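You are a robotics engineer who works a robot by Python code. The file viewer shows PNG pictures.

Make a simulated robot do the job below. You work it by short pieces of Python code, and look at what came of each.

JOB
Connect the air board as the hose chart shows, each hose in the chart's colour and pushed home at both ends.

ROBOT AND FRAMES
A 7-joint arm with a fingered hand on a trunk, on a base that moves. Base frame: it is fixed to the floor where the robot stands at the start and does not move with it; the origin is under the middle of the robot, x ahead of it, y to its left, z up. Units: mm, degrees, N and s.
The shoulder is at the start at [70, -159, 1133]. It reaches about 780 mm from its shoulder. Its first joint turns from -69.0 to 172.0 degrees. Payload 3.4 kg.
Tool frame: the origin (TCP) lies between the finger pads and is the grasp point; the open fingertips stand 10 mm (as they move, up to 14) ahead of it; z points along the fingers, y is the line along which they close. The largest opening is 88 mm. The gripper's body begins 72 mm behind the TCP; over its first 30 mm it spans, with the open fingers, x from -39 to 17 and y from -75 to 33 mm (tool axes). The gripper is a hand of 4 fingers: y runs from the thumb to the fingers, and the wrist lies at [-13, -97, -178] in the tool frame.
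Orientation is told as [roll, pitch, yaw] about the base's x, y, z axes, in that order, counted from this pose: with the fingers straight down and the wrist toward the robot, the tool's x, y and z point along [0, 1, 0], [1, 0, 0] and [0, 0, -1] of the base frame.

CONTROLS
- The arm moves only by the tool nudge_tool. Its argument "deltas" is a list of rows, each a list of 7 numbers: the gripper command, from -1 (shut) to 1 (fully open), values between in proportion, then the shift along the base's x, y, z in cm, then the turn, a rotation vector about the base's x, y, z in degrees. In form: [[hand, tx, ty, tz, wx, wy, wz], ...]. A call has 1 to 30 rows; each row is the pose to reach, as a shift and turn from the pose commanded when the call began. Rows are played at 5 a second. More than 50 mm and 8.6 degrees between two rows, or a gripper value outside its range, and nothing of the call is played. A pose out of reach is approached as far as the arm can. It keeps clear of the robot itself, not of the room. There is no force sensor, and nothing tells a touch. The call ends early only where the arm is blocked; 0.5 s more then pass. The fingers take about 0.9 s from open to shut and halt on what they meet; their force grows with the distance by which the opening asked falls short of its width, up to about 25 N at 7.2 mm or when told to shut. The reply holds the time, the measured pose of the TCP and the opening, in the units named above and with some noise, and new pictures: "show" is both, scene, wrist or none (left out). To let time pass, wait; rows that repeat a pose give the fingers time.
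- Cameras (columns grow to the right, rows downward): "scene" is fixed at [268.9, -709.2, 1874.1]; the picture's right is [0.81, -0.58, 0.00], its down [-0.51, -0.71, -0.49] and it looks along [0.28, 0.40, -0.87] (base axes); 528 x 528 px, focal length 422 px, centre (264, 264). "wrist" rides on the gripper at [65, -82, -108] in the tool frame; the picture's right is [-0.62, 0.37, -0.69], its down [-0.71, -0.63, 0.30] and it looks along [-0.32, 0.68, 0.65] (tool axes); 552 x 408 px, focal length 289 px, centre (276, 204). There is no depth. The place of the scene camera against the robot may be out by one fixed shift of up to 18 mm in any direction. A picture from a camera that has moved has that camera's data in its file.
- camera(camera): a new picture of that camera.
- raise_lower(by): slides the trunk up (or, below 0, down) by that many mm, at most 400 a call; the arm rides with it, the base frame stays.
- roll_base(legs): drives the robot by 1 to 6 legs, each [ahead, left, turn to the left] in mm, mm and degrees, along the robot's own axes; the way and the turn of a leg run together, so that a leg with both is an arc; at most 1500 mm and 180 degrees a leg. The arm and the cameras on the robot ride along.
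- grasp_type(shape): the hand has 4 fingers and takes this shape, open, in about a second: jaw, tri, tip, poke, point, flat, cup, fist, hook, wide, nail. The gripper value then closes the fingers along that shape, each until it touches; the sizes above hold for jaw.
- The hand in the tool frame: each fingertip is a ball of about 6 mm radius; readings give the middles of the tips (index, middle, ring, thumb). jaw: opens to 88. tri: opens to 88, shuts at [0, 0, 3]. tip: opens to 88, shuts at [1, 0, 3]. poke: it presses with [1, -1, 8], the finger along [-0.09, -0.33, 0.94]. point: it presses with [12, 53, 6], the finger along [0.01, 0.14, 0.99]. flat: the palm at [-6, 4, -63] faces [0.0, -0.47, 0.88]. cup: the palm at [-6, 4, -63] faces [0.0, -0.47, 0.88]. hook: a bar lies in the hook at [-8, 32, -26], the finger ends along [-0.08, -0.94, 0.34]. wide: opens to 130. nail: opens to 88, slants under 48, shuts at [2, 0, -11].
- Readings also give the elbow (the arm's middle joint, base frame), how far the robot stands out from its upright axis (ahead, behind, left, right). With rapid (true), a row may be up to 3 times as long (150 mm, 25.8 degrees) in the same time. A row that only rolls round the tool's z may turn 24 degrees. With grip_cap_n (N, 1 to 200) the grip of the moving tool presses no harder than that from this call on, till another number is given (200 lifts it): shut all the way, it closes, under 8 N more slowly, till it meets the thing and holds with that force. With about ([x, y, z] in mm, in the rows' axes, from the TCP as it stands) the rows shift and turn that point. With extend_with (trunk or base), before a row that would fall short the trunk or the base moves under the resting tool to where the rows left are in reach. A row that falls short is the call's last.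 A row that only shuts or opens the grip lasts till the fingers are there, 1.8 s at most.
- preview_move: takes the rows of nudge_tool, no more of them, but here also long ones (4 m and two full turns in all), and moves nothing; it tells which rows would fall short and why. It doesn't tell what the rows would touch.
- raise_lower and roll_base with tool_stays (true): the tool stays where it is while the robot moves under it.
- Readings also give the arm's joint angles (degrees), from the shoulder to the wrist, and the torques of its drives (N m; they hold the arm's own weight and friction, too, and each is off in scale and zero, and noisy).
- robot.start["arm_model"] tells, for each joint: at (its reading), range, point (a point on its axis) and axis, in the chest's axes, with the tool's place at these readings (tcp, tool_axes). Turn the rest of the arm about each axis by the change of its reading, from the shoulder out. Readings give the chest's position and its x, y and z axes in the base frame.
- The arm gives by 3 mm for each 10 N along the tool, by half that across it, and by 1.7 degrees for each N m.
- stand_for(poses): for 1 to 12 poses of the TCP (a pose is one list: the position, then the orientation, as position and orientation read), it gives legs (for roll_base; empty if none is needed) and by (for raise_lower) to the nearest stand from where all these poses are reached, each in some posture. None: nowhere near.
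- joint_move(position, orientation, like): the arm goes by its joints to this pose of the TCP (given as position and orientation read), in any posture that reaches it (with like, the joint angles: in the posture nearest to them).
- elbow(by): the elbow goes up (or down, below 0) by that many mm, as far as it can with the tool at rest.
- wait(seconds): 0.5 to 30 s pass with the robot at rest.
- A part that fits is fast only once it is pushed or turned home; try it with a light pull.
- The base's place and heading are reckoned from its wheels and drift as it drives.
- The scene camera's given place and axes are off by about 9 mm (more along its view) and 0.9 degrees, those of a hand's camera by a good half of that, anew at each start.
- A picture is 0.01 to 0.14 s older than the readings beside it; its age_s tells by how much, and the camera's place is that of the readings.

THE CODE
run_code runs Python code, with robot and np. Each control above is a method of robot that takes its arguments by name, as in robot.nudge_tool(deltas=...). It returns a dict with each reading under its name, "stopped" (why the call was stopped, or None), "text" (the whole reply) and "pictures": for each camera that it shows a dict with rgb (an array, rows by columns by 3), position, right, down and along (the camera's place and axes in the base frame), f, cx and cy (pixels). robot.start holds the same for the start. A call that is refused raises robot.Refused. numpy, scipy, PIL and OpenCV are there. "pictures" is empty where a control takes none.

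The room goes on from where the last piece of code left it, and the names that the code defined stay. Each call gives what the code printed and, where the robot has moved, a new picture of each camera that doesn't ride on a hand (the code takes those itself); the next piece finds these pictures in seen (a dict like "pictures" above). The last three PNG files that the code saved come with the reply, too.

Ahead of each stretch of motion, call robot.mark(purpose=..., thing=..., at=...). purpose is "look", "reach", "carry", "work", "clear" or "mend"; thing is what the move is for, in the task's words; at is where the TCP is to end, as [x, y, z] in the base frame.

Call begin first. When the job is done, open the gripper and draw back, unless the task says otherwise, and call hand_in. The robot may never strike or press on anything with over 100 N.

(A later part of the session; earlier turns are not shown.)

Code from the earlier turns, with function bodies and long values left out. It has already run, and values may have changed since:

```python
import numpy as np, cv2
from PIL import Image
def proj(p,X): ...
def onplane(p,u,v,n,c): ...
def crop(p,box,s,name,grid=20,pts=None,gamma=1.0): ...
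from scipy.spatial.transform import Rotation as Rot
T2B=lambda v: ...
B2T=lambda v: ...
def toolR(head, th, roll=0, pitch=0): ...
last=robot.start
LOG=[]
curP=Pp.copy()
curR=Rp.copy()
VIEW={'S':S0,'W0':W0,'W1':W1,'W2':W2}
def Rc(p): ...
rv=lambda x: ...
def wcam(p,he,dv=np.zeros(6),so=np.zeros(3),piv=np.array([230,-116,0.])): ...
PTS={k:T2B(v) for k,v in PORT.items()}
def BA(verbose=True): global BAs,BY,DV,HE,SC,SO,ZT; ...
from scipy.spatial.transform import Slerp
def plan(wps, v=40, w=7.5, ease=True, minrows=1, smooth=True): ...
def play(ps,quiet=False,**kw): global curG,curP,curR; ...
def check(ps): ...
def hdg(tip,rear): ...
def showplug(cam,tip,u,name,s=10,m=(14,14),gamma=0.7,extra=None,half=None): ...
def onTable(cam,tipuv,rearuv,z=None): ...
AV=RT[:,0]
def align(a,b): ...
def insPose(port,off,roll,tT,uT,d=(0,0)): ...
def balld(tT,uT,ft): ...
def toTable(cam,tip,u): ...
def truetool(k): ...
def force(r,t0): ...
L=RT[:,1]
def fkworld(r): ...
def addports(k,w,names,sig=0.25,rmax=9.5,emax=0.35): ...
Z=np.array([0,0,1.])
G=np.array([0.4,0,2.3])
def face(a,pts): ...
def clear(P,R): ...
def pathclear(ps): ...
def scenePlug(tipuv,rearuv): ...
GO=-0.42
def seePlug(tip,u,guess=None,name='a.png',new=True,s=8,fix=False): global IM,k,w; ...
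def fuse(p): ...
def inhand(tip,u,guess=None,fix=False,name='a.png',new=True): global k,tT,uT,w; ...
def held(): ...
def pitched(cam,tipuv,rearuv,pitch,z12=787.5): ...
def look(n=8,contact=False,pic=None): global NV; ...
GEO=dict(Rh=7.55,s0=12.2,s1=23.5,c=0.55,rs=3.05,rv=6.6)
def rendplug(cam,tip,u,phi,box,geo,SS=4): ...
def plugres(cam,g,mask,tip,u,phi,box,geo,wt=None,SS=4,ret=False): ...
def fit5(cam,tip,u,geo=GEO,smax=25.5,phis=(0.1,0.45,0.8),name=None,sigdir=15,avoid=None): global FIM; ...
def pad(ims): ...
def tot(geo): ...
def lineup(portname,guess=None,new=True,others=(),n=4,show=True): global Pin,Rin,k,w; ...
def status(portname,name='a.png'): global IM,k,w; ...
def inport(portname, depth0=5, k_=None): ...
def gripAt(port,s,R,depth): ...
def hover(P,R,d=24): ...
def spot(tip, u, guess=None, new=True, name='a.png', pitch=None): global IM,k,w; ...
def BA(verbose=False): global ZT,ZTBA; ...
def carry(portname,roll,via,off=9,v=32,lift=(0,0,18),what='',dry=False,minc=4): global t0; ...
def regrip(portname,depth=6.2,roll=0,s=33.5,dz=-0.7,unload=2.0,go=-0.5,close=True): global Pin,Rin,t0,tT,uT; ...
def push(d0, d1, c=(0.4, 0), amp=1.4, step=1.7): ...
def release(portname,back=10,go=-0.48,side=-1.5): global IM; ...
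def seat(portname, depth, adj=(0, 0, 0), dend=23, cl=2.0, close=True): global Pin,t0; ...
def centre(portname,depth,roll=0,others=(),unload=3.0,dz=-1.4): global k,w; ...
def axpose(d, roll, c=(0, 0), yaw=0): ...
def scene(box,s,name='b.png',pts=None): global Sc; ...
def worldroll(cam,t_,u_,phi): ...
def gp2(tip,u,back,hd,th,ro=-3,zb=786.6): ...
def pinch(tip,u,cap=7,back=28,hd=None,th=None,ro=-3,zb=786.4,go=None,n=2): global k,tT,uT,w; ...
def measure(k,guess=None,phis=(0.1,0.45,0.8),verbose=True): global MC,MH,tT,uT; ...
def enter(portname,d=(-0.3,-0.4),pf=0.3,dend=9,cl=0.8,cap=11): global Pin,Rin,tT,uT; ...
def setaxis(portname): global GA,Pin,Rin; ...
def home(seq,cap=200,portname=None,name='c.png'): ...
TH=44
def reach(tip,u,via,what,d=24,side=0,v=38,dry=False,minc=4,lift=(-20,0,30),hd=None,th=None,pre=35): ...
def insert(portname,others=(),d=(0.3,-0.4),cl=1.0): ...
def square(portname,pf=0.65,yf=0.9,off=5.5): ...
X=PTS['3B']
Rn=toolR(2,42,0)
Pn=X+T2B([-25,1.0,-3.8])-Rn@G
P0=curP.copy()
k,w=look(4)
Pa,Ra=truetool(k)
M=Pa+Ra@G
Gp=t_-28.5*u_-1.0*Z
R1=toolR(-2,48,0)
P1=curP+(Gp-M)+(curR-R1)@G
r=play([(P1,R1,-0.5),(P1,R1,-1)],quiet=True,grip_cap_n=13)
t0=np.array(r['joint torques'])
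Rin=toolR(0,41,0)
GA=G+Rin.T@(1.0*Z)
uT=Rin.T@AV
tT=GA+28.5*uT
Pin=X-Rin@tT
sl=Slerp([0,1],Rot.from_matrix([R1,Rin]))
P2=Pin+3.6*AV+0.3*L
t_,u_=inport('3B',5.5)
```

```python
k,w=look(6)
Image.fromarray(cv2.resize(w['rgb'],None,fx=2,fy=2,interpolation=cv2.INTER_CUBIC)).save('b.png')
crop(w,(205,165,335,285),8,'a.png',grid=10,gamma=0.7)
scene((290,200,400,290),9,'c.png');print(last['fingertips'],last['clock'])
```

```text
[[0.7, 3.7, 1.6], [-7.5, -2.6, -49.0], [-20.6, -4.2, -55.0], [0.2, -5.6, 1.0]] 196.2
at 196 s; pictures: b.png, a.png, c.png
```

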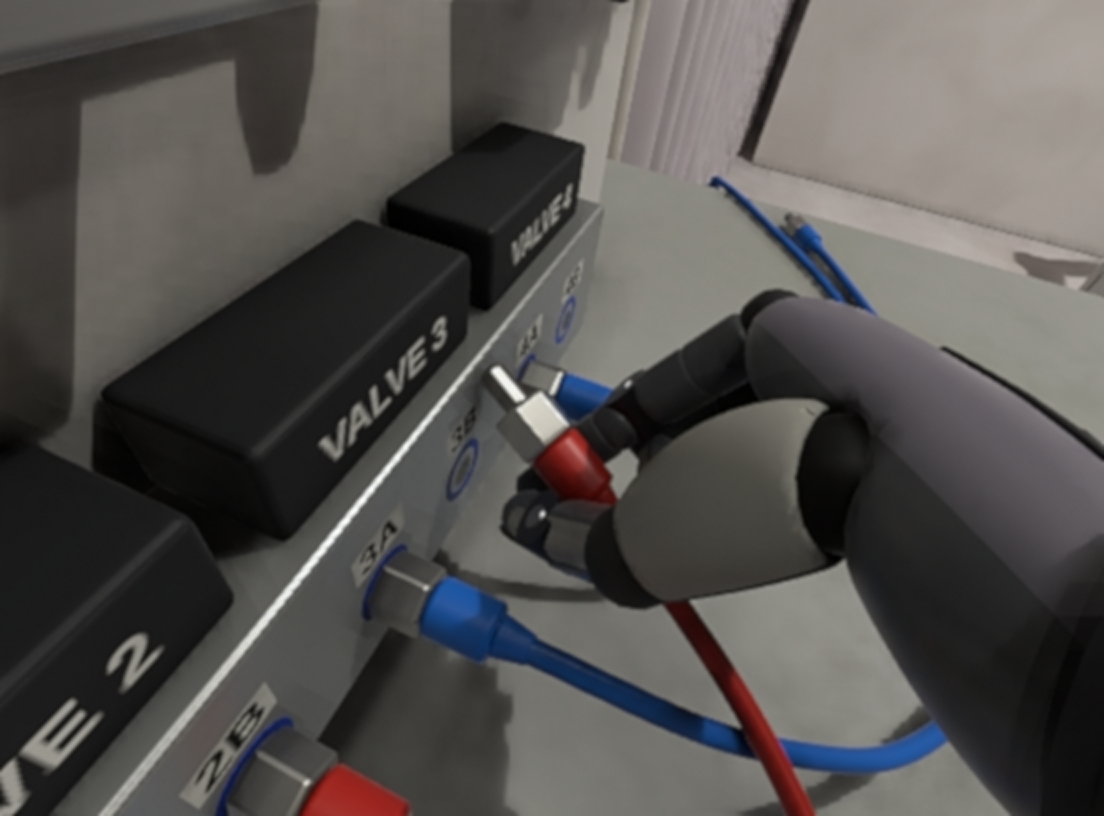

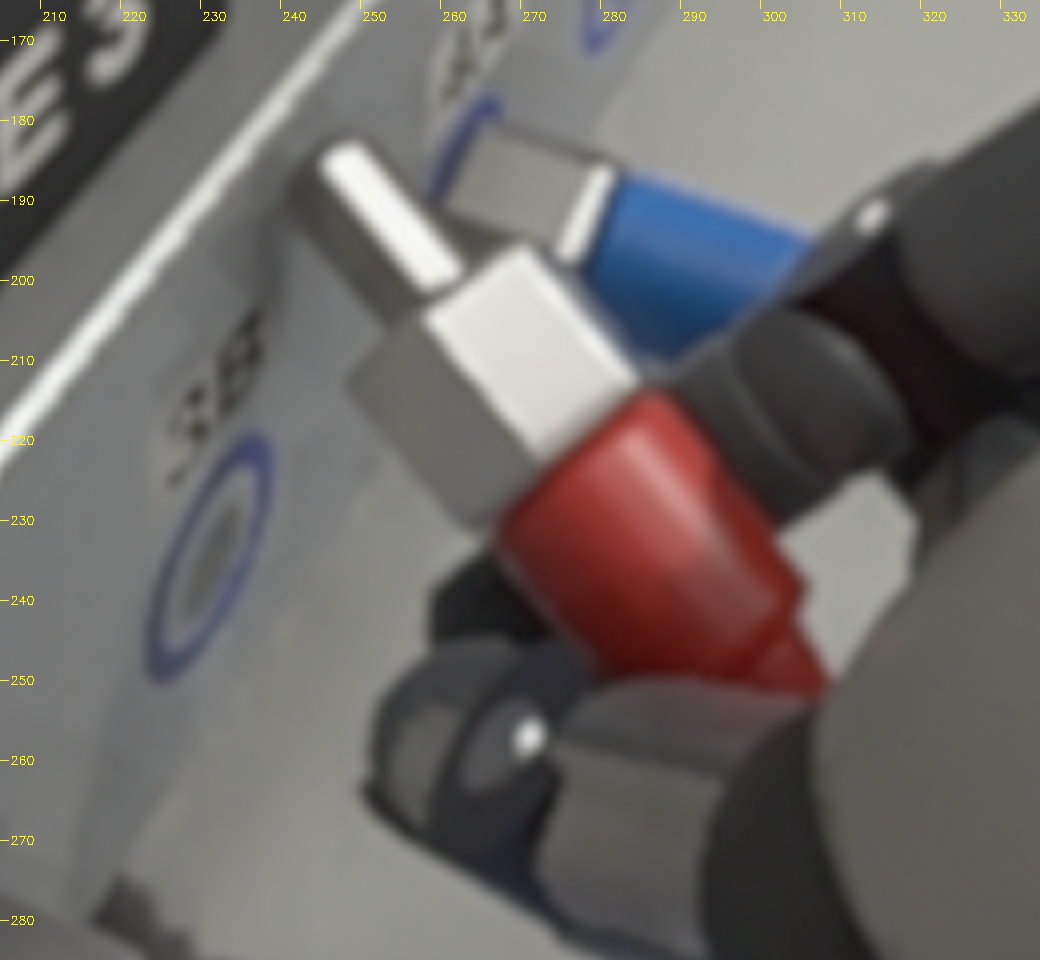

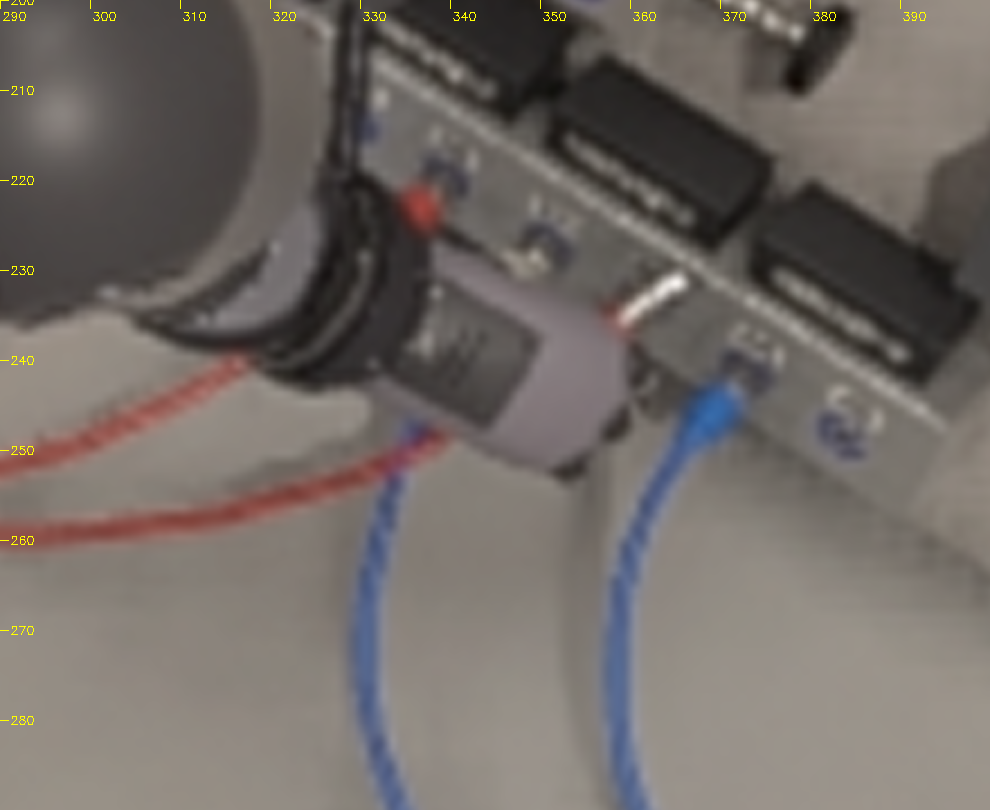

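```python
Rf=toolR(-88,46,-3);Pf=T2B([546,-562,790.5])
wps=[(T2B([752,-522,866]),toolR(-8,41,0),-1),(T2B([690,-545,870]),toolR(-35,42,0),-1),(T2B([610,-562,850]),toolR(-65,44,-2),-1),(T2B([556,-563,812]),toolR(-85,46,-3),-1),(Pf,Rf,-1)]
ps=plan(wps,v=24,w=7);print(len(ps),pathclear(ps),check(ps))
assert 'fall short' not in check(ps)
robot.mark(purpose='mend',thing='set the loose red plug down on the table',at=[float(x) for x in Pf])
play(ps+[(Pf,Rf,-0.36)])
k,w=look(6)
Image.fromarray(cv2.resize(w['rgb'],None,fx=2,fy=2,interpolation=cv2.INTER_CUBIC)).save('a.png')
scene((200,200,420,380),5,'b.png')
```

```text
15 (28.6, 'thumb', 'manifold') every row is in reach
t 200.5 tcp [ 546.9 -561.6  791.3] err [0.9 0.4 0.8] 0.1 gap 33.1 q [97, 43, 24, 86, 99, 88, 53]
at 200 s; pictures: scene, a.png, b.png
```

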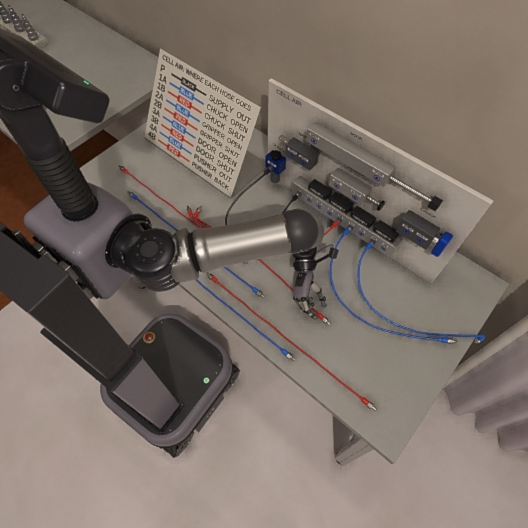

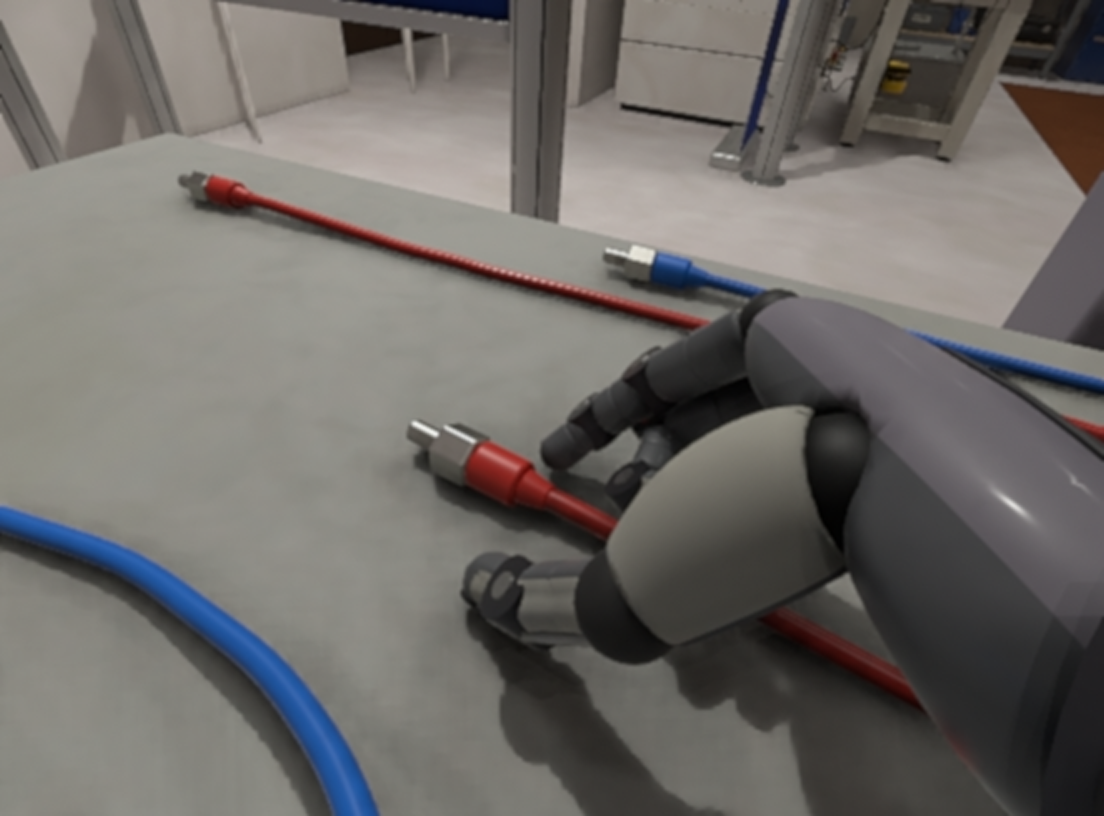

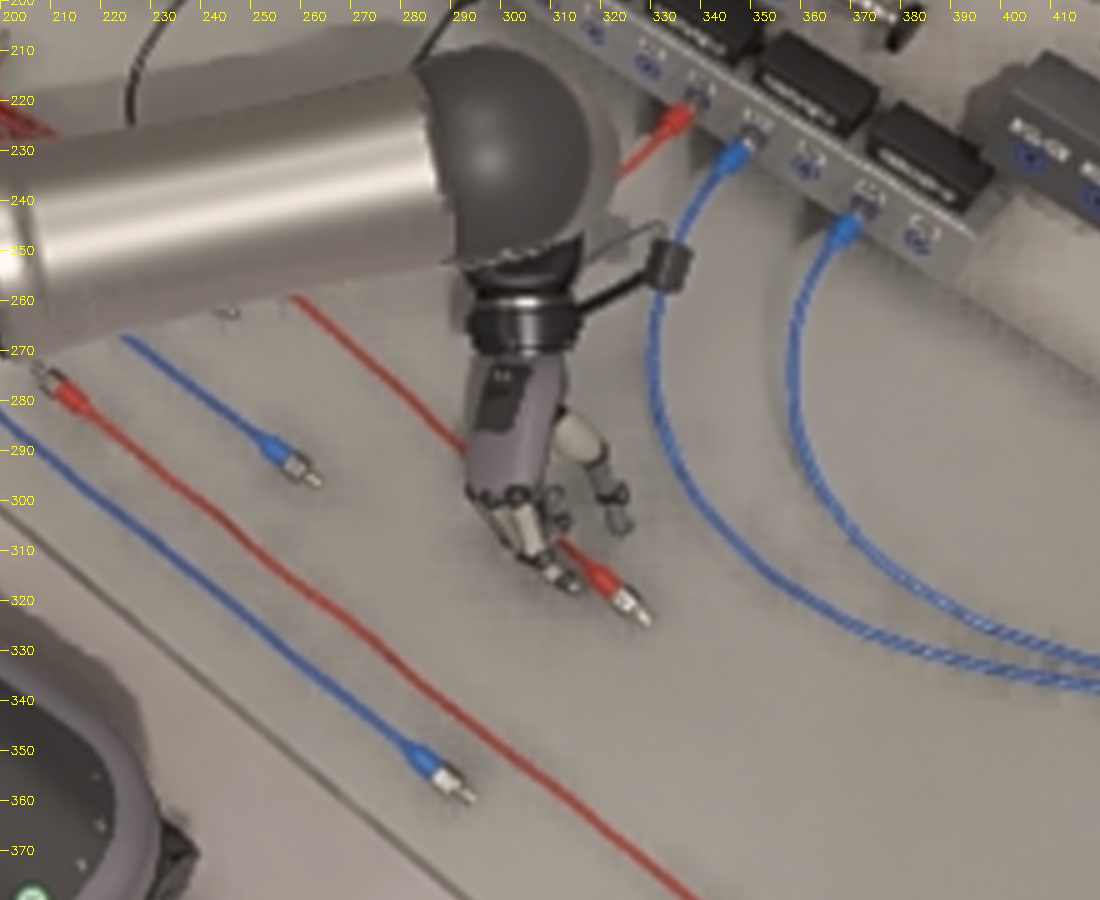

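```python
tip,u=onTable(w,(206.5,215),(250,236));tip,u=spot(tip,u,new=False)
P,R=gp2(tip,u,28,hdg(tip,tip-u),48,-1.5,784.3)
robot.mark(purpose='reach',thing='plug of the red hose for 3B',at=[float(x) for x in P])
sl=Slerp([0,1],Rot.from_matrix([curR,R]))
r=play([((curP+P)/2+3*Z,sl(0.6).as_matrix(),GO),(P+3*Z,R,GO),(P,R,GO)],quiet=True)
k,w=look(6,contact=True);Pa,Ra=truetool(k);f=np.array(r['fingertips'])
print('defl',B2T(Pa-curP).round(1),'ball z',[round(float((Pa+Ra@f[i])[2]),1) for i in range(4)],f[0],f[3],np.round(r['joint torques'],2),np.round(LOG[-2]['joint torques'],2))
tip,u=spot(tip,u,new=False);print(balld(Ra.T@(tip-Pa),Ra.T@u,f))
crop(w,(190,195,320,325),7,'b.png',gamma=0.6,grid=10,pts=[proj(w,Pa+Ra@f[i]) for i in (0,3)])
```

```text
plug [ 534.7 -609.2  787.6] hd -97.8 moved [-0.7 -1.1  0. ] fit 0.13 pitch 2.0
defl [-0.4  0.5  3.2] ball z [787.2, 809.9, 804.7, 788.0] [ 0.1 16.4  3. ] [  2.4 -17.2   3.2] [ 8.1   0.63  1.17 -0.91 -0.01 -1.   -0.25] [10.45 -0.42  1.85 -1.3   0.    0.47 -0.08]
plug [ 534.8 -612.8  787.6] hd -98.6 moved [ 0.1 -3.6  0. ] fit 0.18 pitch 2.0
[(31.6, 17.6), (30.3, 16.0)]
at 202 s; pictures: scene, a.png, b.png
```

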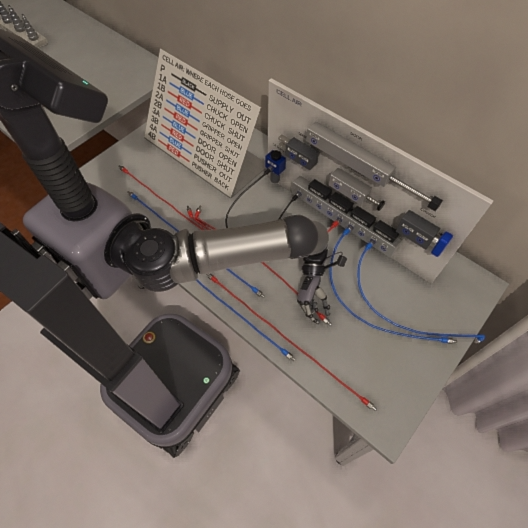

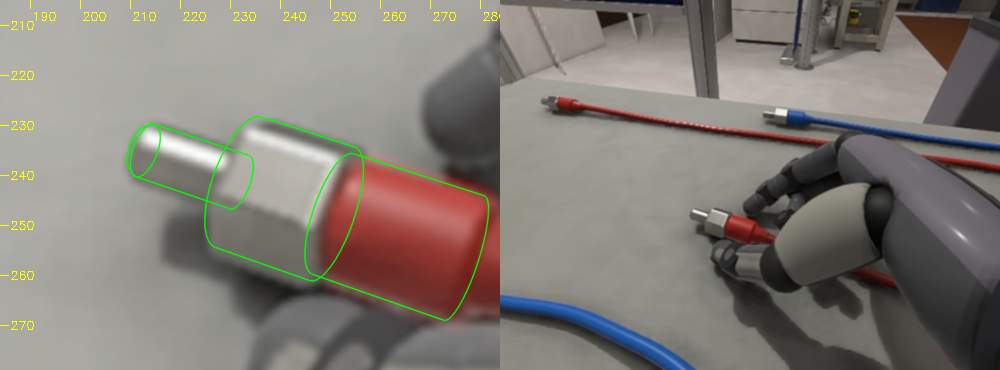

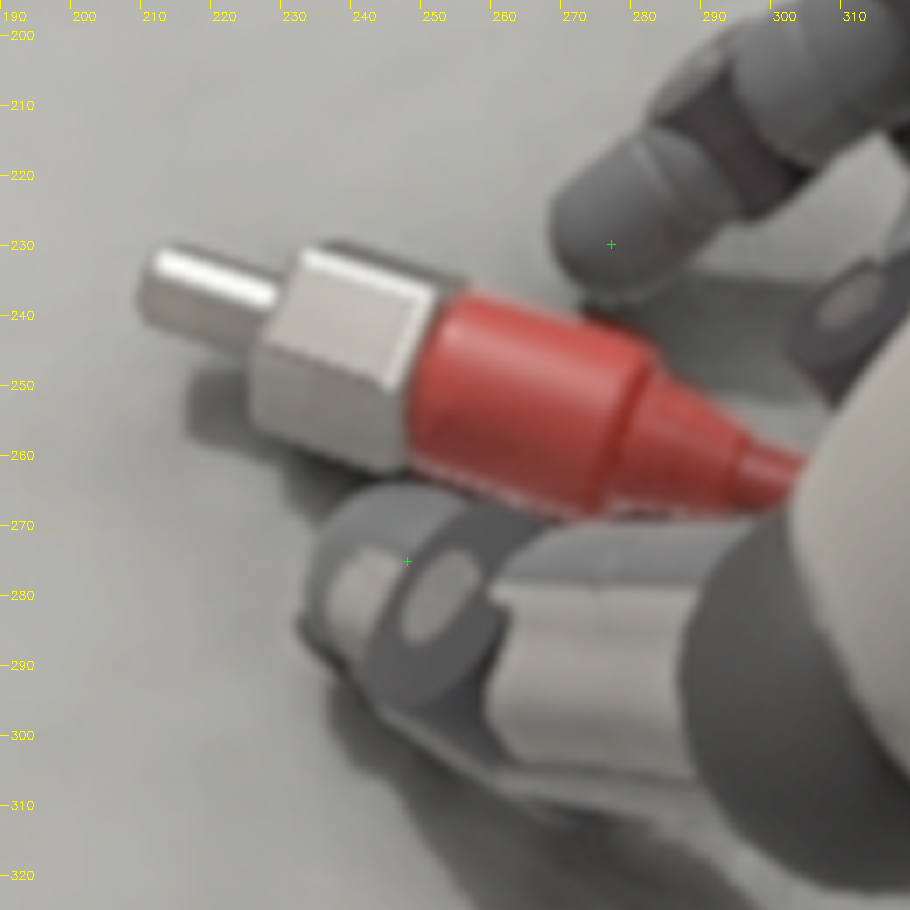

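```python
def grab(tip,u,cap=10,back=28,hd=None,th=48,ro=2,zb=784.4,pre=None,n=2,go=None):
    global tT,uT,k,w
    go=GO if go is None else go
    P,R=gp2(tip,u,back,hdg(tip,tip-u) if hd is None else hd,th,ro,zb)
    ps=[(P+(curP-P)*0.45*Z-R[:,2]*[1,1,0]*6,R,go)] if pre is None else []
    r=play(ps+[(P+[0,0,3.5],R,go),(P,R,go),(P,R,-1)],quiet=True,grip_cap_n=cap)
    k,w=look(n,contact=True);Pa,Ra=truetool(k);f=np.array(r['fingertips'])
    M=Pa+Ra@(f[0]+f[3])/2;yv=Ra[:,1].copy();yv[2]=0;tip=tip+yv*((M-(tip-back*u))@yv)
    av=[(Pa+Ra@(f[3]+[0,0,-3]),7)]
    for it in range(2):
        t2,u2,c,x=fit5(w,tip,u,GEO,sigdir=3,avoid=av,phis=(0.1,0.45,0.8) if it==0 else (x[4],));tip,u=toTable(w,t2,u2)
    tT=Ra.T@(tip-Pa);uT=Ra.T@u
    print('t',r['clock'],'defl',B2T(Pa-curP).round(1),'fit',round(c,2),'tT',tT.round(1),uT.round(3),balld(tT,uT,f),'ball z',[round(float((Pa+Ra@f[i])[2]),1) for i in (0,3)],f[0],f[3])
    showplug(w,tip,u,'b.png',s=5,half=(50,37));return c
def carry(portname,roll,via,off=8,v=32,lift=(0,0,18),what='',dry=False,minc=4,piv=(0,0)):
    # piv: expected nose-up and nose-right turn of the plug in the pinch, caused by the hose
    global t0,tT,uT
    s=(tT-G)@uT;g=tT-s*uT;R0=align(toolR(0,TH,roll)@uT,AV)@toolR(0,TH,roll)
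    u2=R0.T@(rv(-piv[0]*L)@rv(-piv[1]*Z)@AV);t2=g+s*u2
    P,R=insPose(PTS[portname],off,roll,t2,u2)
    sl=Slerp([0,1],Rot.from_matrix([curR,R]))
    wps=[(curP+T2B(lift),curR,-1)]+[(T2B(p),sl(s).as_matrix(),-1) for p,s in via]+[(P-16*AV+4*Z,sl(0.98).as_matrix(),-1),(P,R,-1)]
    ps=plan(wps,v=v);c=pathclear(ps);t=check(ps);print(len(ps),'rows',c,t)
    if dry: return ps
    assert c[0]>minc and 'fall short' not in t
    robot.mark(purpose='carry',thing=what,at=[float(x) for x in P]);tT,uT=t2,u2
    r=play(ps);t0=np.array(r['joint torques']);print('held' if held() else 'LOST')
c=grab(tip,u,pre=False)
assert held() and c<0.4
carry('3B',0,[([590,-570,868],0.35),([680,-540,882],0.8)],lift=(0,0,22),v=36,what='red hose plug to 3B',piv=(6,4))
lineup('3B',others=['4B'],n=3)
```

```text
t 203.7 defl [-2.3  1.   2.1] fit 0.2 tT [22.1  1.6 24.8] [0.665 0.068 0.743] [(30.1, 10.6), (31.6, 10.9)] ball z [786.7, 787.2] [ 1.1 10.2  2.3] [  1.  -11.3   2.4]
17 rows (43.9, 'knuck', 'manifold') every row is in reach
t 207.7 tcp [ 750.9 -523.   853.1] err [ 0.4 -0.3  0.8] 0.4 gap 10.2 q [122, 44, 3, 104, 27, 51, 23]
held
3B [0.5 0.1] 0.05 ; 4B [0.4 0.2] 0.11 ; 
t 207.7 fit 0.12 dir [ 0.976 -0.012  0.217] s 30.3 axis above tips -1.8 lean 29.3 tips [ 0.6 10.1  3.6] [  1.  -11.3   2.4]
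tip-port [-8.5 -0.1  3.8] port [ 791.7 -521.9  851.9]
at 209 s; pictures: scene, b.png, a.png
```

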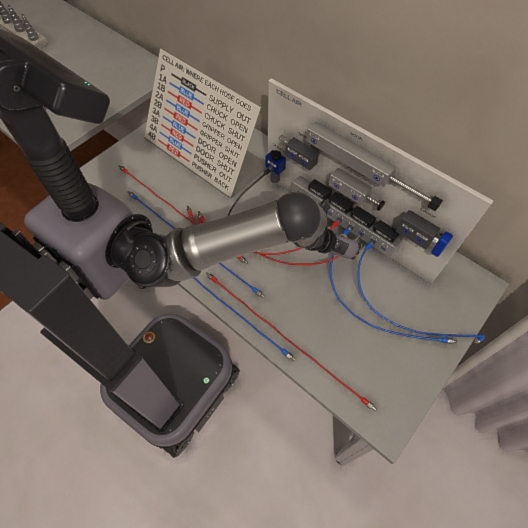

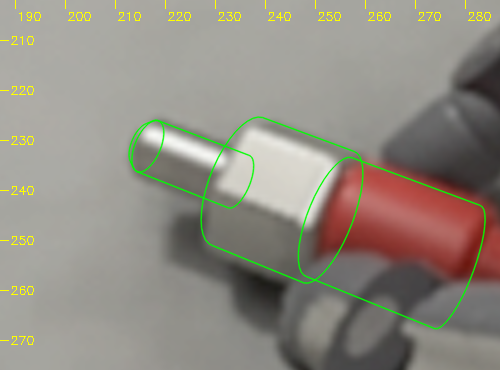

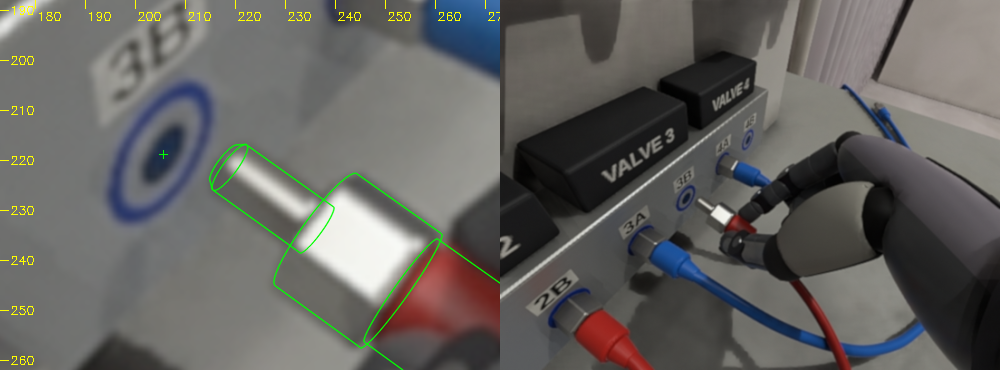

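```python
def enter(portname,d=(0.3,-0.4),pf=0.45,dend=9,cl=1.0,cap=12,over=0.6):
    global Pin,Rin,tT,uT
    Pa,Ra=truetool(k);X=PTS[portname]+d[0]*L+d[1]*Z
    f=np.array(VIEW[k]['read']['fingertips']);s=(tT-(f[0]+f[3])/2)@uT;gT=tT-s*uT
    rot=B2T(Rot.from_matrix(align(Ra@uT,AV)).as_rotvec(degrees=True));rr=np.array([0,rot[1]*pf,rot[2]*0.8]);rr*=min(1,8/np.linalg.norm(rr));A0=rv(T2B(rr))
    Rin=A0@curR;Pin=curP+(X-s*AV-A0@Ra@gT-Pa)
    P0=curP+(X-A0@Ra@tT-Pa)          # hand already turned, tip at the face
    mix=lambda s,x,c=0,z=0:(P0+(Pin-P0)*s+x*AV+c*L+z*Z,Rin,-1)
    ps=[mix(0,-4,0,-0.4),mix(0,-1.5,0,-0.3),mix(0.1,1.6),mix(0.7,3.2,cl/3),mix(1,5,cl/2,over),mix(1,7,cl*.8,over),mix(1,dend,cl,over/2)]
    robot.mark(purpose='work',thing='push the plug home in port '+portname,at=[float(x) for x in Pin+13*AV])
    uT=(A0@Ra).T@AV;tT=gT+s*uT
    return play(ps,quiet=True,grip_cap_n=cap)
print(insert('3B',others=['4B']),last['clock']);t_,u_=inport('3B',5.5)
```

```text
3B [0.5 0. ] 0.05 ; 4B [0.4 0.1] 0.12 ; 
t 207.7 fit 0.15 dir [ 0.98  -0.03   0.195] s 30.3 axis above tips -2.8 lean 30.6 tips [ 0.6 10.1  3.6] [  1.  -11.3   2.4]
tip-port [-8.2 -0.6  2.2] port [ 791.7 -521.9  851.9]
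defl [-0.5  0.1  0.9] F [ 1.9 -0.8 -2.3] tips [1.5 3.6 3.7] [-2.  -2.3  2. ] sep 7.1 tip-port [7.8 1.5 0.6]
True 211.5
fit 0.15 depth 4.3 dir [ 0.976  0.083 -0.202] across [-0.4  0.7 -0.4] s 27.6 axis-tips [ 0.4 -1.3  1.6] tips-port [-23.6  -0.    2.7]
at 211 s; pictures: scene, a.png, c.png
```

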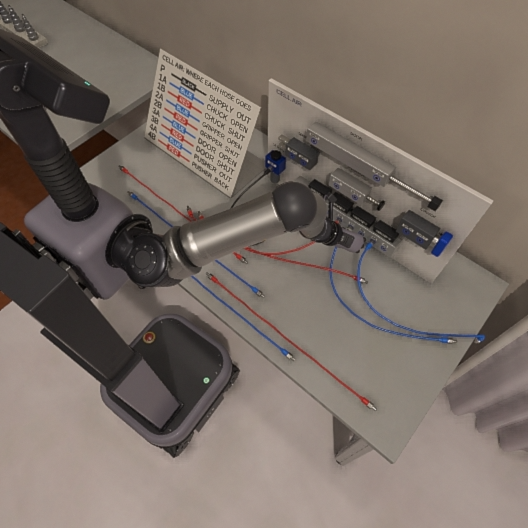

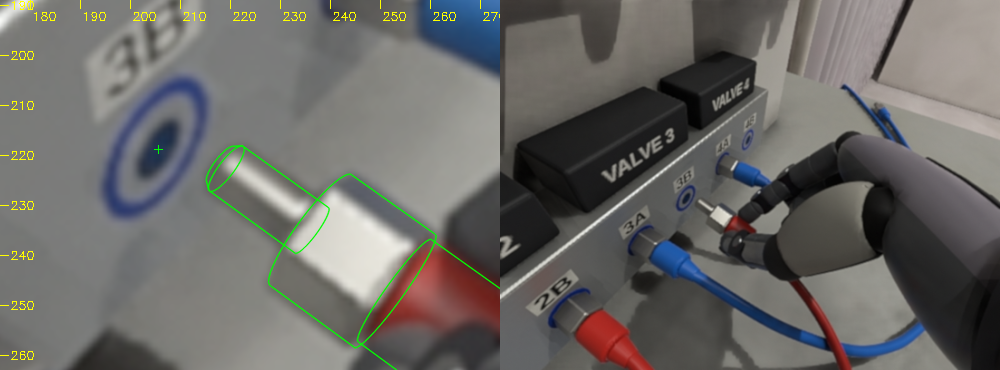

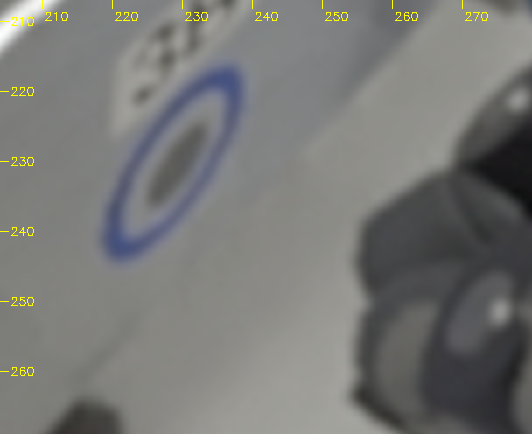

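```python
for kk,p in VIEW.items():
    if 'read' not in p: continue
    Pa,Ra=truetool(kk);c=p['cmd'];r=p['read'];f=np.array(r['fingertips'])
    if np.linalg.norm(f[0]-f[3])>26: continue
    if Pa[2]>800: continue
    print(kk,r['clock'],'cmd zb',round((c[0]+c[1]@G)[2],1),'act',round((Pa+Ra@G)[2],1),'roll',round(np.degrees(np.arcsin(-Ra[2,1])),1),'lean',round(np.degrees(np.arcsin(Ra[2,0])),0),'balls',[round(float((Pa+Ra@f[i])[2]),1) for i in (0,3)],f[0],f[3],'tq',np.round(r['joint torques'],1).tolist())
for r in LOG[:40]:
    f=np.array(r['fingertips']);print(r['clock'],B2T(r['position']).round(1),'sep',round(np.linalg.norm(f[0]-f[3]),1),f[0],f[3])
scene((290,200,420,330),7,'b.png')
```

```text
W5 11.0 cmd zb 789.2 act 794.7 roll -0.5 lean 32.0 balls [797.9, 795.7] [8.1 5.7 3.3] [ 0.8 -3.9  1.3] tq [6.1, -0.3, 0.2, 0.2, 0.3, -0.1, -0.3]
W7 14.4 cmd zb 787.9 act 789.8 roll -7.9 lean 27.0 balls [793.4, 789.7] [ 6.2 11.1  2.9] [ 0.4 -7.7  1.1] tq [8.6, -0.1, 2.5, 1.0, -0.0, -0.2, -0.1]
W10 23.6 cmd zb 786.3 act 788.5 roll -3.0 lean 35.0 balls [789.8, 789.1] [0.7 9.5 1.6] [  0.2 -11.2   0.7] tq [8.8, 0.9, 3.4, 0.7, -0.2, 0.1, -0.1]
W12 27.0 cmd zb 786.3 act 788.6 roll -3.1 lean 35.0 balls [787.4, 788.8] [0.4 4.5 4.1] [  2.5 -15.4   2.5] tq [8.1, 1.0, 2.8, -0.0, -0.1, 0.2, -0.1]
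W40 68.7 cmd zb 787.5 act 788.7 roll -2.8 lean 35.0 balls [789.4, 789.7] [ 0.9 10.   2.4] [ 2.1 -9.1  1.7] tq [10.5, 1.5, 1.5, -2.2, 0.1, 0.2, -0.1]
W44 77.8 cmd zb 789.6 act 789.3 roll -2.9 lean 35.0 balls [788.9, 788.9] [0.7 9.6 3.6] [  0.3 -11.9   1.9] tq [12.4, -0.1, 2.9, -1.2, -0.3, 0.4, -0.0]
W58 102.3 cmd zb 786.9 act 789.0 roll -3.1 lean 36.0 balls [788.9, 788.1] [1.  8.3 3.3] [  1.5 -11.7   3.4] tq [7.4, 4.2, 3.8, 0.0, -0.1, 0.2, -0.1]
W67 132.2 cmd zb 786.6 act 788.0 roll -2.9 lean 36.0 balls [788.4, 788.8] [0.9 8.7 2.7] [  2.9 -10.9   2.5] tq [7.0, 2.0, 3.5, -0.1, -0.1, 0.2, -0.1]
W79 158.0 cmd zb 786.0 act 787.4 roll -3.0 lean 36.0 balls [787.1, 788.3] [0.2 8.3 3.1] [  2.9 -12.4   2.2] tq [8.9, 0.4, 2.7, -0.2, 0.3, 0.1, -0.2]
W86 169.7 cmd zb 786.4 act 788.0 roll -3.1 lean 48.0 balls [787.4, 788.5] [0.3 8.  3.7] [  1.4 -13.    1.6] tq [11.6, 0.7, 1.8, -1.2, 0.0, 0.2, -0.1]
W94 183.9 cmd zb 786.4 act 787.9 roll -3.0 lean 44.0 balls [788.6, 789.0] [1.1 9.4 2.8] [  2.1 -12.8   1.5] tq [10.4, 0.2, 2.4, -0.8, 0.2, 0.2, -0.1]
W107 203.7 cmd zb 784.4 act 786.5 roll 1.8 lean 48.0 balls [786.7, 787.2] [ 1.1 10.2  2.3] [  1.  -11.3   2.4] tq [9.2, -0.8, 2.0, -1.3, -0.1, -0.8, -0.2]
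3.2 [ 561.1 -658.3 1158.5] sep 99.7 [ 7.3 49.2  2.6] [  0.1 -50.2   1. ]
6.7 [ 656.6 -224.3  889.9] sep 99.7 [ 7.3 49.2  2.6] [  0.1 -50.2   1. ]
8.1 [ 661.8 -180.7  836.8] sep 49.9 [ 7.1 23.3  3.2] [  0.  -26.1   2.2]
9.3 [ 660.7 -175.7  792.9] sep 39.9 [ 7.4 19.4  3.8] [  0.3 -19.8   2.8]
11.0 [ 663.8 -173.2  796.9] sep 12.2 [8.1 5.7 3.3] [ 0.8 -3.9  1.3]
12.7 [ 664.3 -173.1  793. ] sep 38.9 [ 7.3 18.6  3.7] [  0.9 -19.7   1.9]
14.4 [ 665.  -168.1  791.8] sep 19.8 [ 6.2 11.1  2.9] [ 0.4 -7.7  1.1]
17.8 [ 741.3 -182.   893.2] sep 8.2 [7.4 3.  3.2] [-0.7  2.2  2.3]
21.1 [ 666.6 -171.4  828.3] sep 65.0 [ 7.3 31.6  4.4] [ -0.4 -32.9   3.1]
22.0 [ 666.7 -171.5  828.4] sep 99.6 [-0.6 49.7  1.5] [  1.1 -49.9   0.8]
23.6 [ 666.1 -168.   789.7] sep 20.7 [0.7 9.5 1.6] [  0.2 -11.2   0.7]
25.0 [ 666.1 -168.4  791.7] sep 51.3 [-0.1 23.3  4.3] [  0.8 -28.    2.5]
27.0 [ 666.  -168.7  790.1] sep 20.1 [0.4 4.5 4.1] [  2.5 -15.4   2.5]
28.2 [ 666.5 -168.2  813.1] sep 19.6 [0.4 4.5 4.1] [  2.5 -15.    3.3]
31.4 [ 742.2 -192.4  889.1] sep 19.9 [0.4 4.5 4.1] [  3.6 -15.1   2.9]
32.6 [ 764.9 -191.1  889.1] sep 20.5 [1.9 5.3 3.8] [  3.6 -15.1   2.9]
33.6 [ 768.4 -189.7  888.8] sep 19.4 [2.  5.2 4. ] [  2.9 -14.1   2.6]
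34.8 [ 772.  -192.1  891.2] sep 18.2 [1.  4.  3.4] [  0.7 -14.2   2.8]
36.1 [ 778.6 -192.7  894.8] sep 16.6 [2.5 2.8 3.3] [  2.4 -13.8   2.5]
37.5 [ 766.4 -191.6  889.5] sep 47.8 [-0.2 23.4  3. ] [  0.8 -24.4   2.6]
39.5 [ 765.7 -186.1  888.2] sep 19.1 [0.7 9.1 2.7] [-0.3 -9.9  1.7]
40.4 [ 764.7 -187.7  889. ] sep 19.5 [0.7 9.1 2.7] [  1.3 -10.3   1.3]
41.3 [ 756.1 -186.5  888.8] sep 20.4 [ 0.8 10.1  2.9] [ -0.7 -10.2   2.3]
42.4 [ 756.4 -187.5  889.6] sep 19.9 [ 0.8 10.1  2.9] [ 0.1 -9.8  2.1]
43.7 [ 762.6 -184.8  887.6] sep 19.9 [ 0.8 10.1  2.9] [ 0.1 -9.8  2.1]
44.3 [ 765.1 -183.8  890.2] sep 18.7 [ 0.8 10.1  2.9] [-0.2 -8.6  2.6]
44.9 [ 765.6 -184.6  888.7] sep 18.7 [ 0.8 10.1  2.9] [-0.2 -8.6  2.6]
45.4 [ 767.3 -185.3  889.9] sep 19.2 [ 0.8 10.1  2.9] [-0.9 -9.   2. ]
47.4 [ 768.6 -185.5  890. ] sep 19.1 [ 0.8 10.1  2.9] [ 0.5 -9.   1.8]
49.6 [ 770.1 -184.5  890.4] sep 19.5 [ 0.8 10.1  2.9] [ 0.9 -9.3  1.5]
50.9 [ 772.3 -186.1  889.8] sep 20.1 [ 0.8 10.1  2.9] [-0.1 -9.9  1.8]
52.2 [ 766.9 -183.7  889. ] sep 19.3 [1.1 9.4 3.3] [ 5.2 -9.4  2.2]
52.9 [ 764.4 -184.9  889.2] sep 18.6 [1.  8.7 2.5] [ 5.2 -9.4  2.2]
54.6 [ 773.2 -186.9  891. ] sep 17.4 [1.6 8.4 2.7] [-3.  -8.4  1.9]
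55.9 [ 775.6 -188.1  892.4] sep 17.4 [1.2 6.8 1.9] [ -2.3 -10.2   1.4]
57.3 [ 772.  -185.2  888.6] sep 40.5 [ 0.2 20.3  3. ] [  0.1 -20.2   2. ]
59.3 [ 772.2 -185.3  888.6] sep 19.0 [ 0.6 10.1  2.6] [-0.3 -8.9  1.6]
60.2 [ 775.  -186.   889.5] sep 20.6 [ 0.7 10.9  3.3] [-1.1 -9.5  1. ]
61.4 [ 773.7 -185.6  888.6] sep 37.2 [ 0.2 18.8  2.5] [ -0.7 -18.4   1.9]
65.0 [ 653.3 -608.8  818.7] sep 38.7 [ 0.6 20.1  2.7] [ -0.2 -18.6   1.7]
at 211 s; pictures: b.png
```

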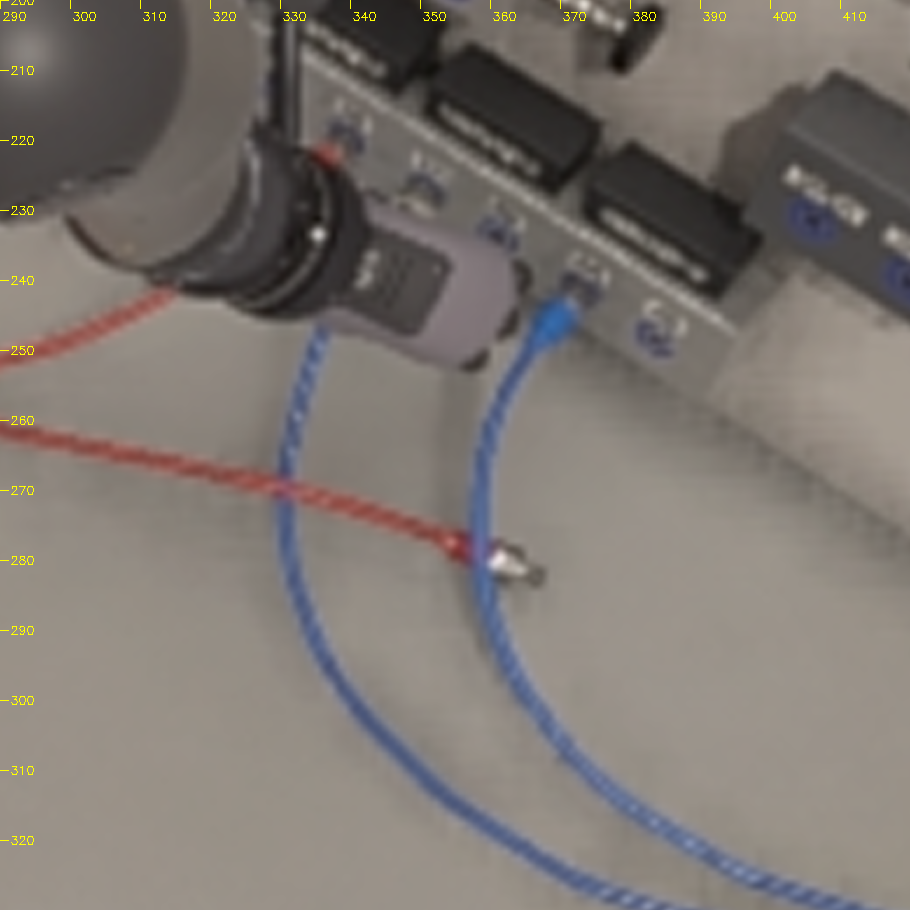

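```python
k,w=look(6);Image.fromarray(cv2.resize(w['rgb'],None,fx=2,fy=2,interpolation=cv2.INTER_CUBIC)).save('a.png')
for kk,tt,hd_ in [('W105',[534.7,-609.2,787.6],-97.8),('W106',[534.8,-612.8,787.6],-98.6),('W93',[568.5,-407.6,787.6],-87.6)]:
    try:
        ww=wcam(VIEW[kk],HE);t2,u2,c,x=fit5(ww,T2B(tt),T2B([np.cos(np.radians(hd_)),np.sin(np.radians(hd_)),0]),GEO,sigdir=3);print(kk,round(c,2),round(worldroll(ww,t2,u2,x[4]),1))
    except Exception as e: print(kk,e)
print(B2T(onplane(SC,366.3,282.2,[0,0,1],784.5)),[B2T(onplane(SC,356,278.3,[0,0,1],z)).round(0) for z in (788,793,798)])
print(B2T(SC['position']))
```

```text
W105 0.13 59.2
W106 0.2 8.3
W93 0.15 59.6
[ 708.28339583 -612.03545408  784.5       ] [array([ 698., -583.,  788.]), array([ 695., -584.,  793.]), array([ 692., -584.,  798.])]
[  89.40173792 -745.83203149 1863.69143558]
at 211 s; pictures: a.png
```

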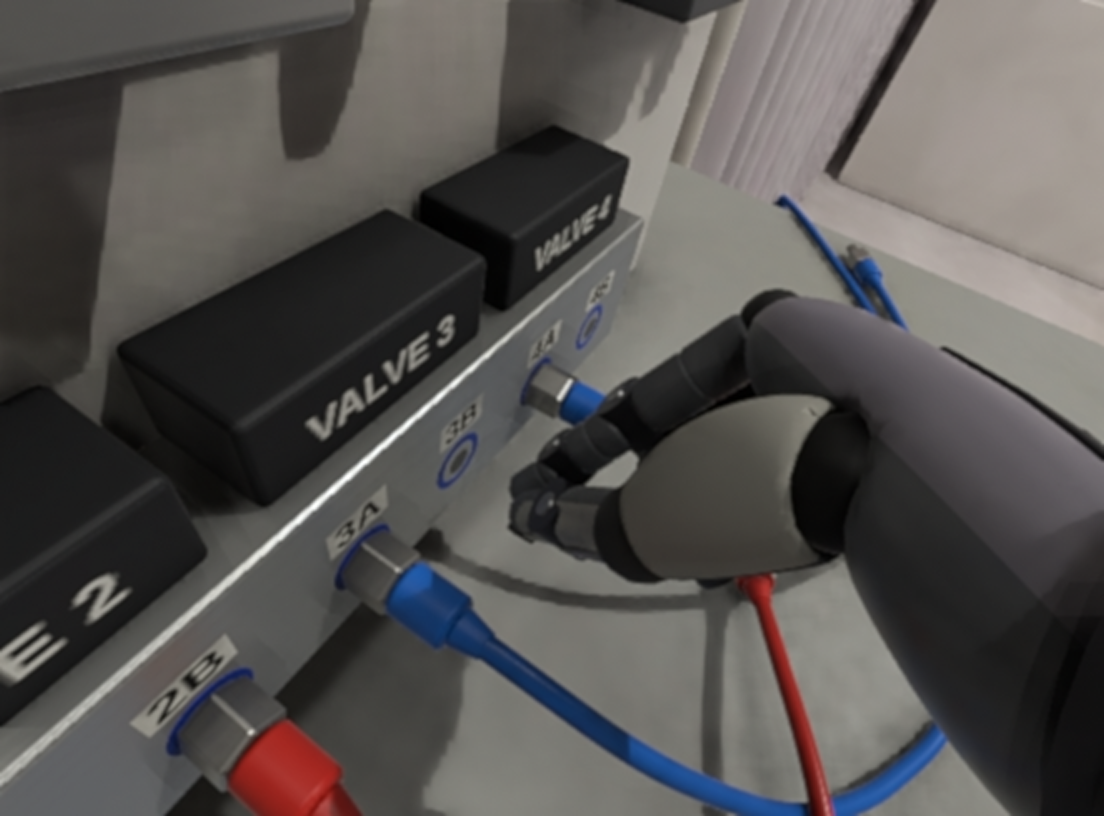

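```python
tip0=T2B([708.3,-612,784]);u0=rv(Z*-66)@rv(L*20)@AV;print(B2T(u0))
Rg=toolR(-65,30,0);Pg=tip0-28*u0-Rg@G
sl=Slerp([0,1],Rot.from_matrix([curR,Rg]))
wps=[(T2B([748,-523,876]),sl(0.12).as_matrix(),-0.7),(T2B([700,-535,872]),sl(0.65).as_matrix(),GO),(hover(Pg,Rg,52),Rg,GO)]
ps=plan(wps,v=30,w=7.5);print(len(ps),pathclear(ps),clear(Pg,Rg),check(ps+[(Pg,Rg,GO)]))
assert pathclear(ps)[0]>4
robot.mark(purpose='mend',thing='red hose plug that fell in front of 3B',at=[float(x) for x in Pg])
play(ps);k,w=look(6);kA=k
Image.fromarray(cv2.resize(w['rgb'],None,fx=2,fy=2,interpolation=cv2.INTER_CUBIC)).save('a.png')
showplug(w,tip0,u0,'b.png',s=8)
```

```text
[ 0.38220742 -0.85845193 -0.34202014]
11 (15.6, 'cam', 'pusher') (6.5, 'cam', 'valves') every row is in reach
t 214.3 tcp [ 685.5 -564.1  841.6] err [-0.4 -1.   1.2] 0.1 gap 26.6 q [107, 34, 17, 72, 105, 79, 14]
at 214 s; pictures: scene, a.png, b.png
```

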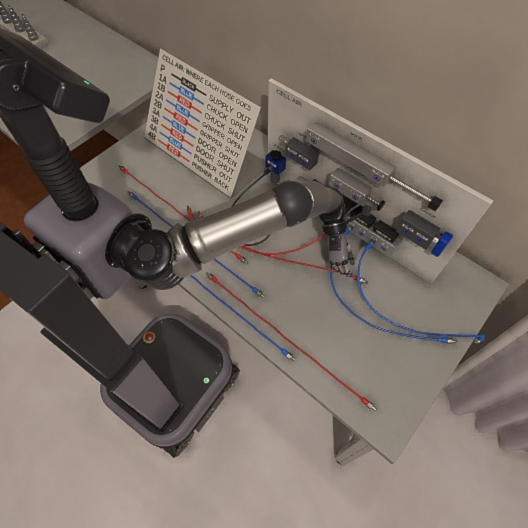

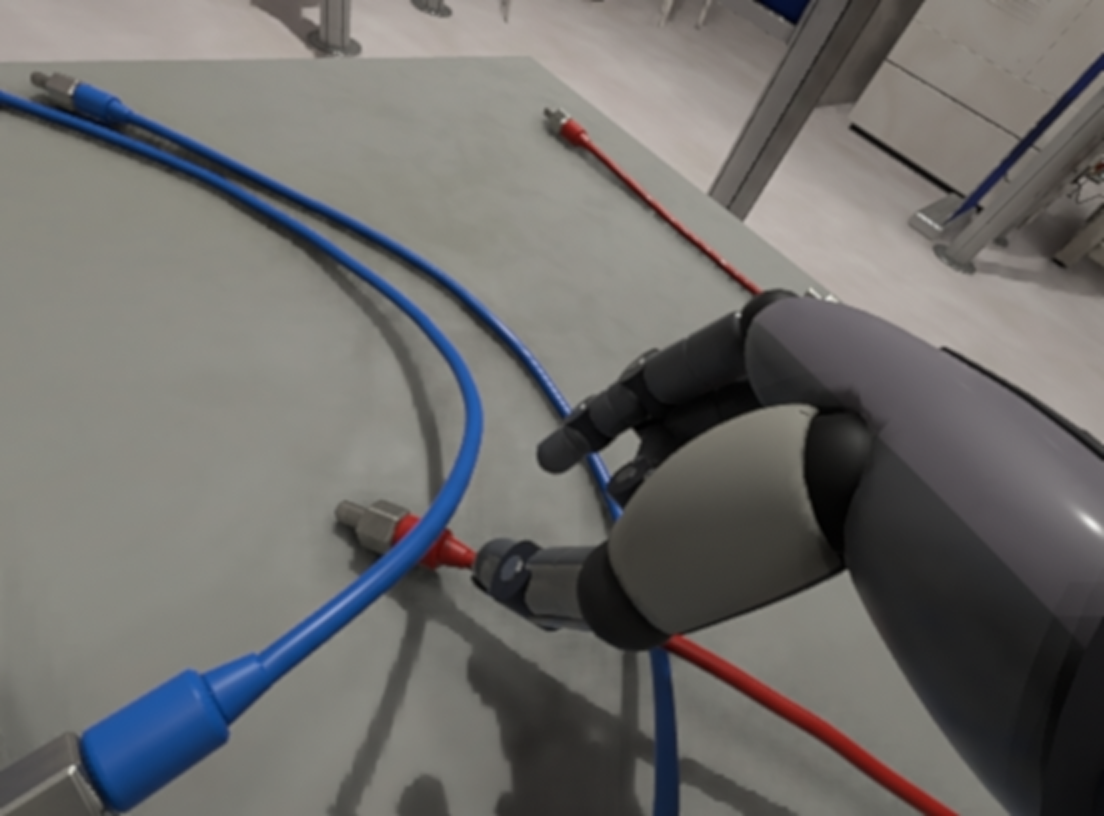

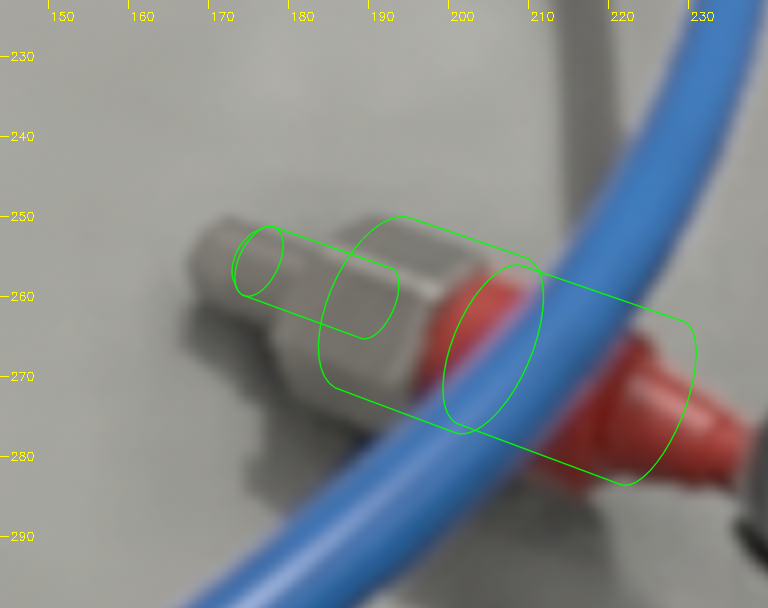

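```python
tA,uA=pitched(w,(170.8,255),(236,279.5),-18,z12=787.9);print(B2T(tA).round(1),B2T(uA).round(3))
Pg=tA-28*uA-Rg@G
play(plan([(hover(Pg,Rg,23),Rg,GO)],v=18),quiet=True);k,w=look(8);kB=k
t2,u2,c,x=fit5(w,tA,uA,GEO,sigdir=8);print(round(c,2),B2T(t2).round(1),B2T(u2).round(3),'roll',worldroll(w,t2,u2,x[4]))
showplug(w,t2,u2,'b.png',s=8,half=(60,42))
Image.fromarray(cv2.resize(w['rgb'],None,fx=2,fy=2,interpolation=cv2.INTER_CUBIC)).save('a.png')
scene((335,255,385,300),18,'c.png',pts=[proj(SC,t2-s*u2) for s in (0,12,24,39)])
```

```text
[ 710.6 -613.7  784. ] [ 0.392 -0.866 -0.309]
0.1 [ 711.2 -614.2  784.4] [ 0.392 -0.876 -0.281] roll 1.441101269640695
at 215 s; pictures: scene, b.png, a.png, c.png
```

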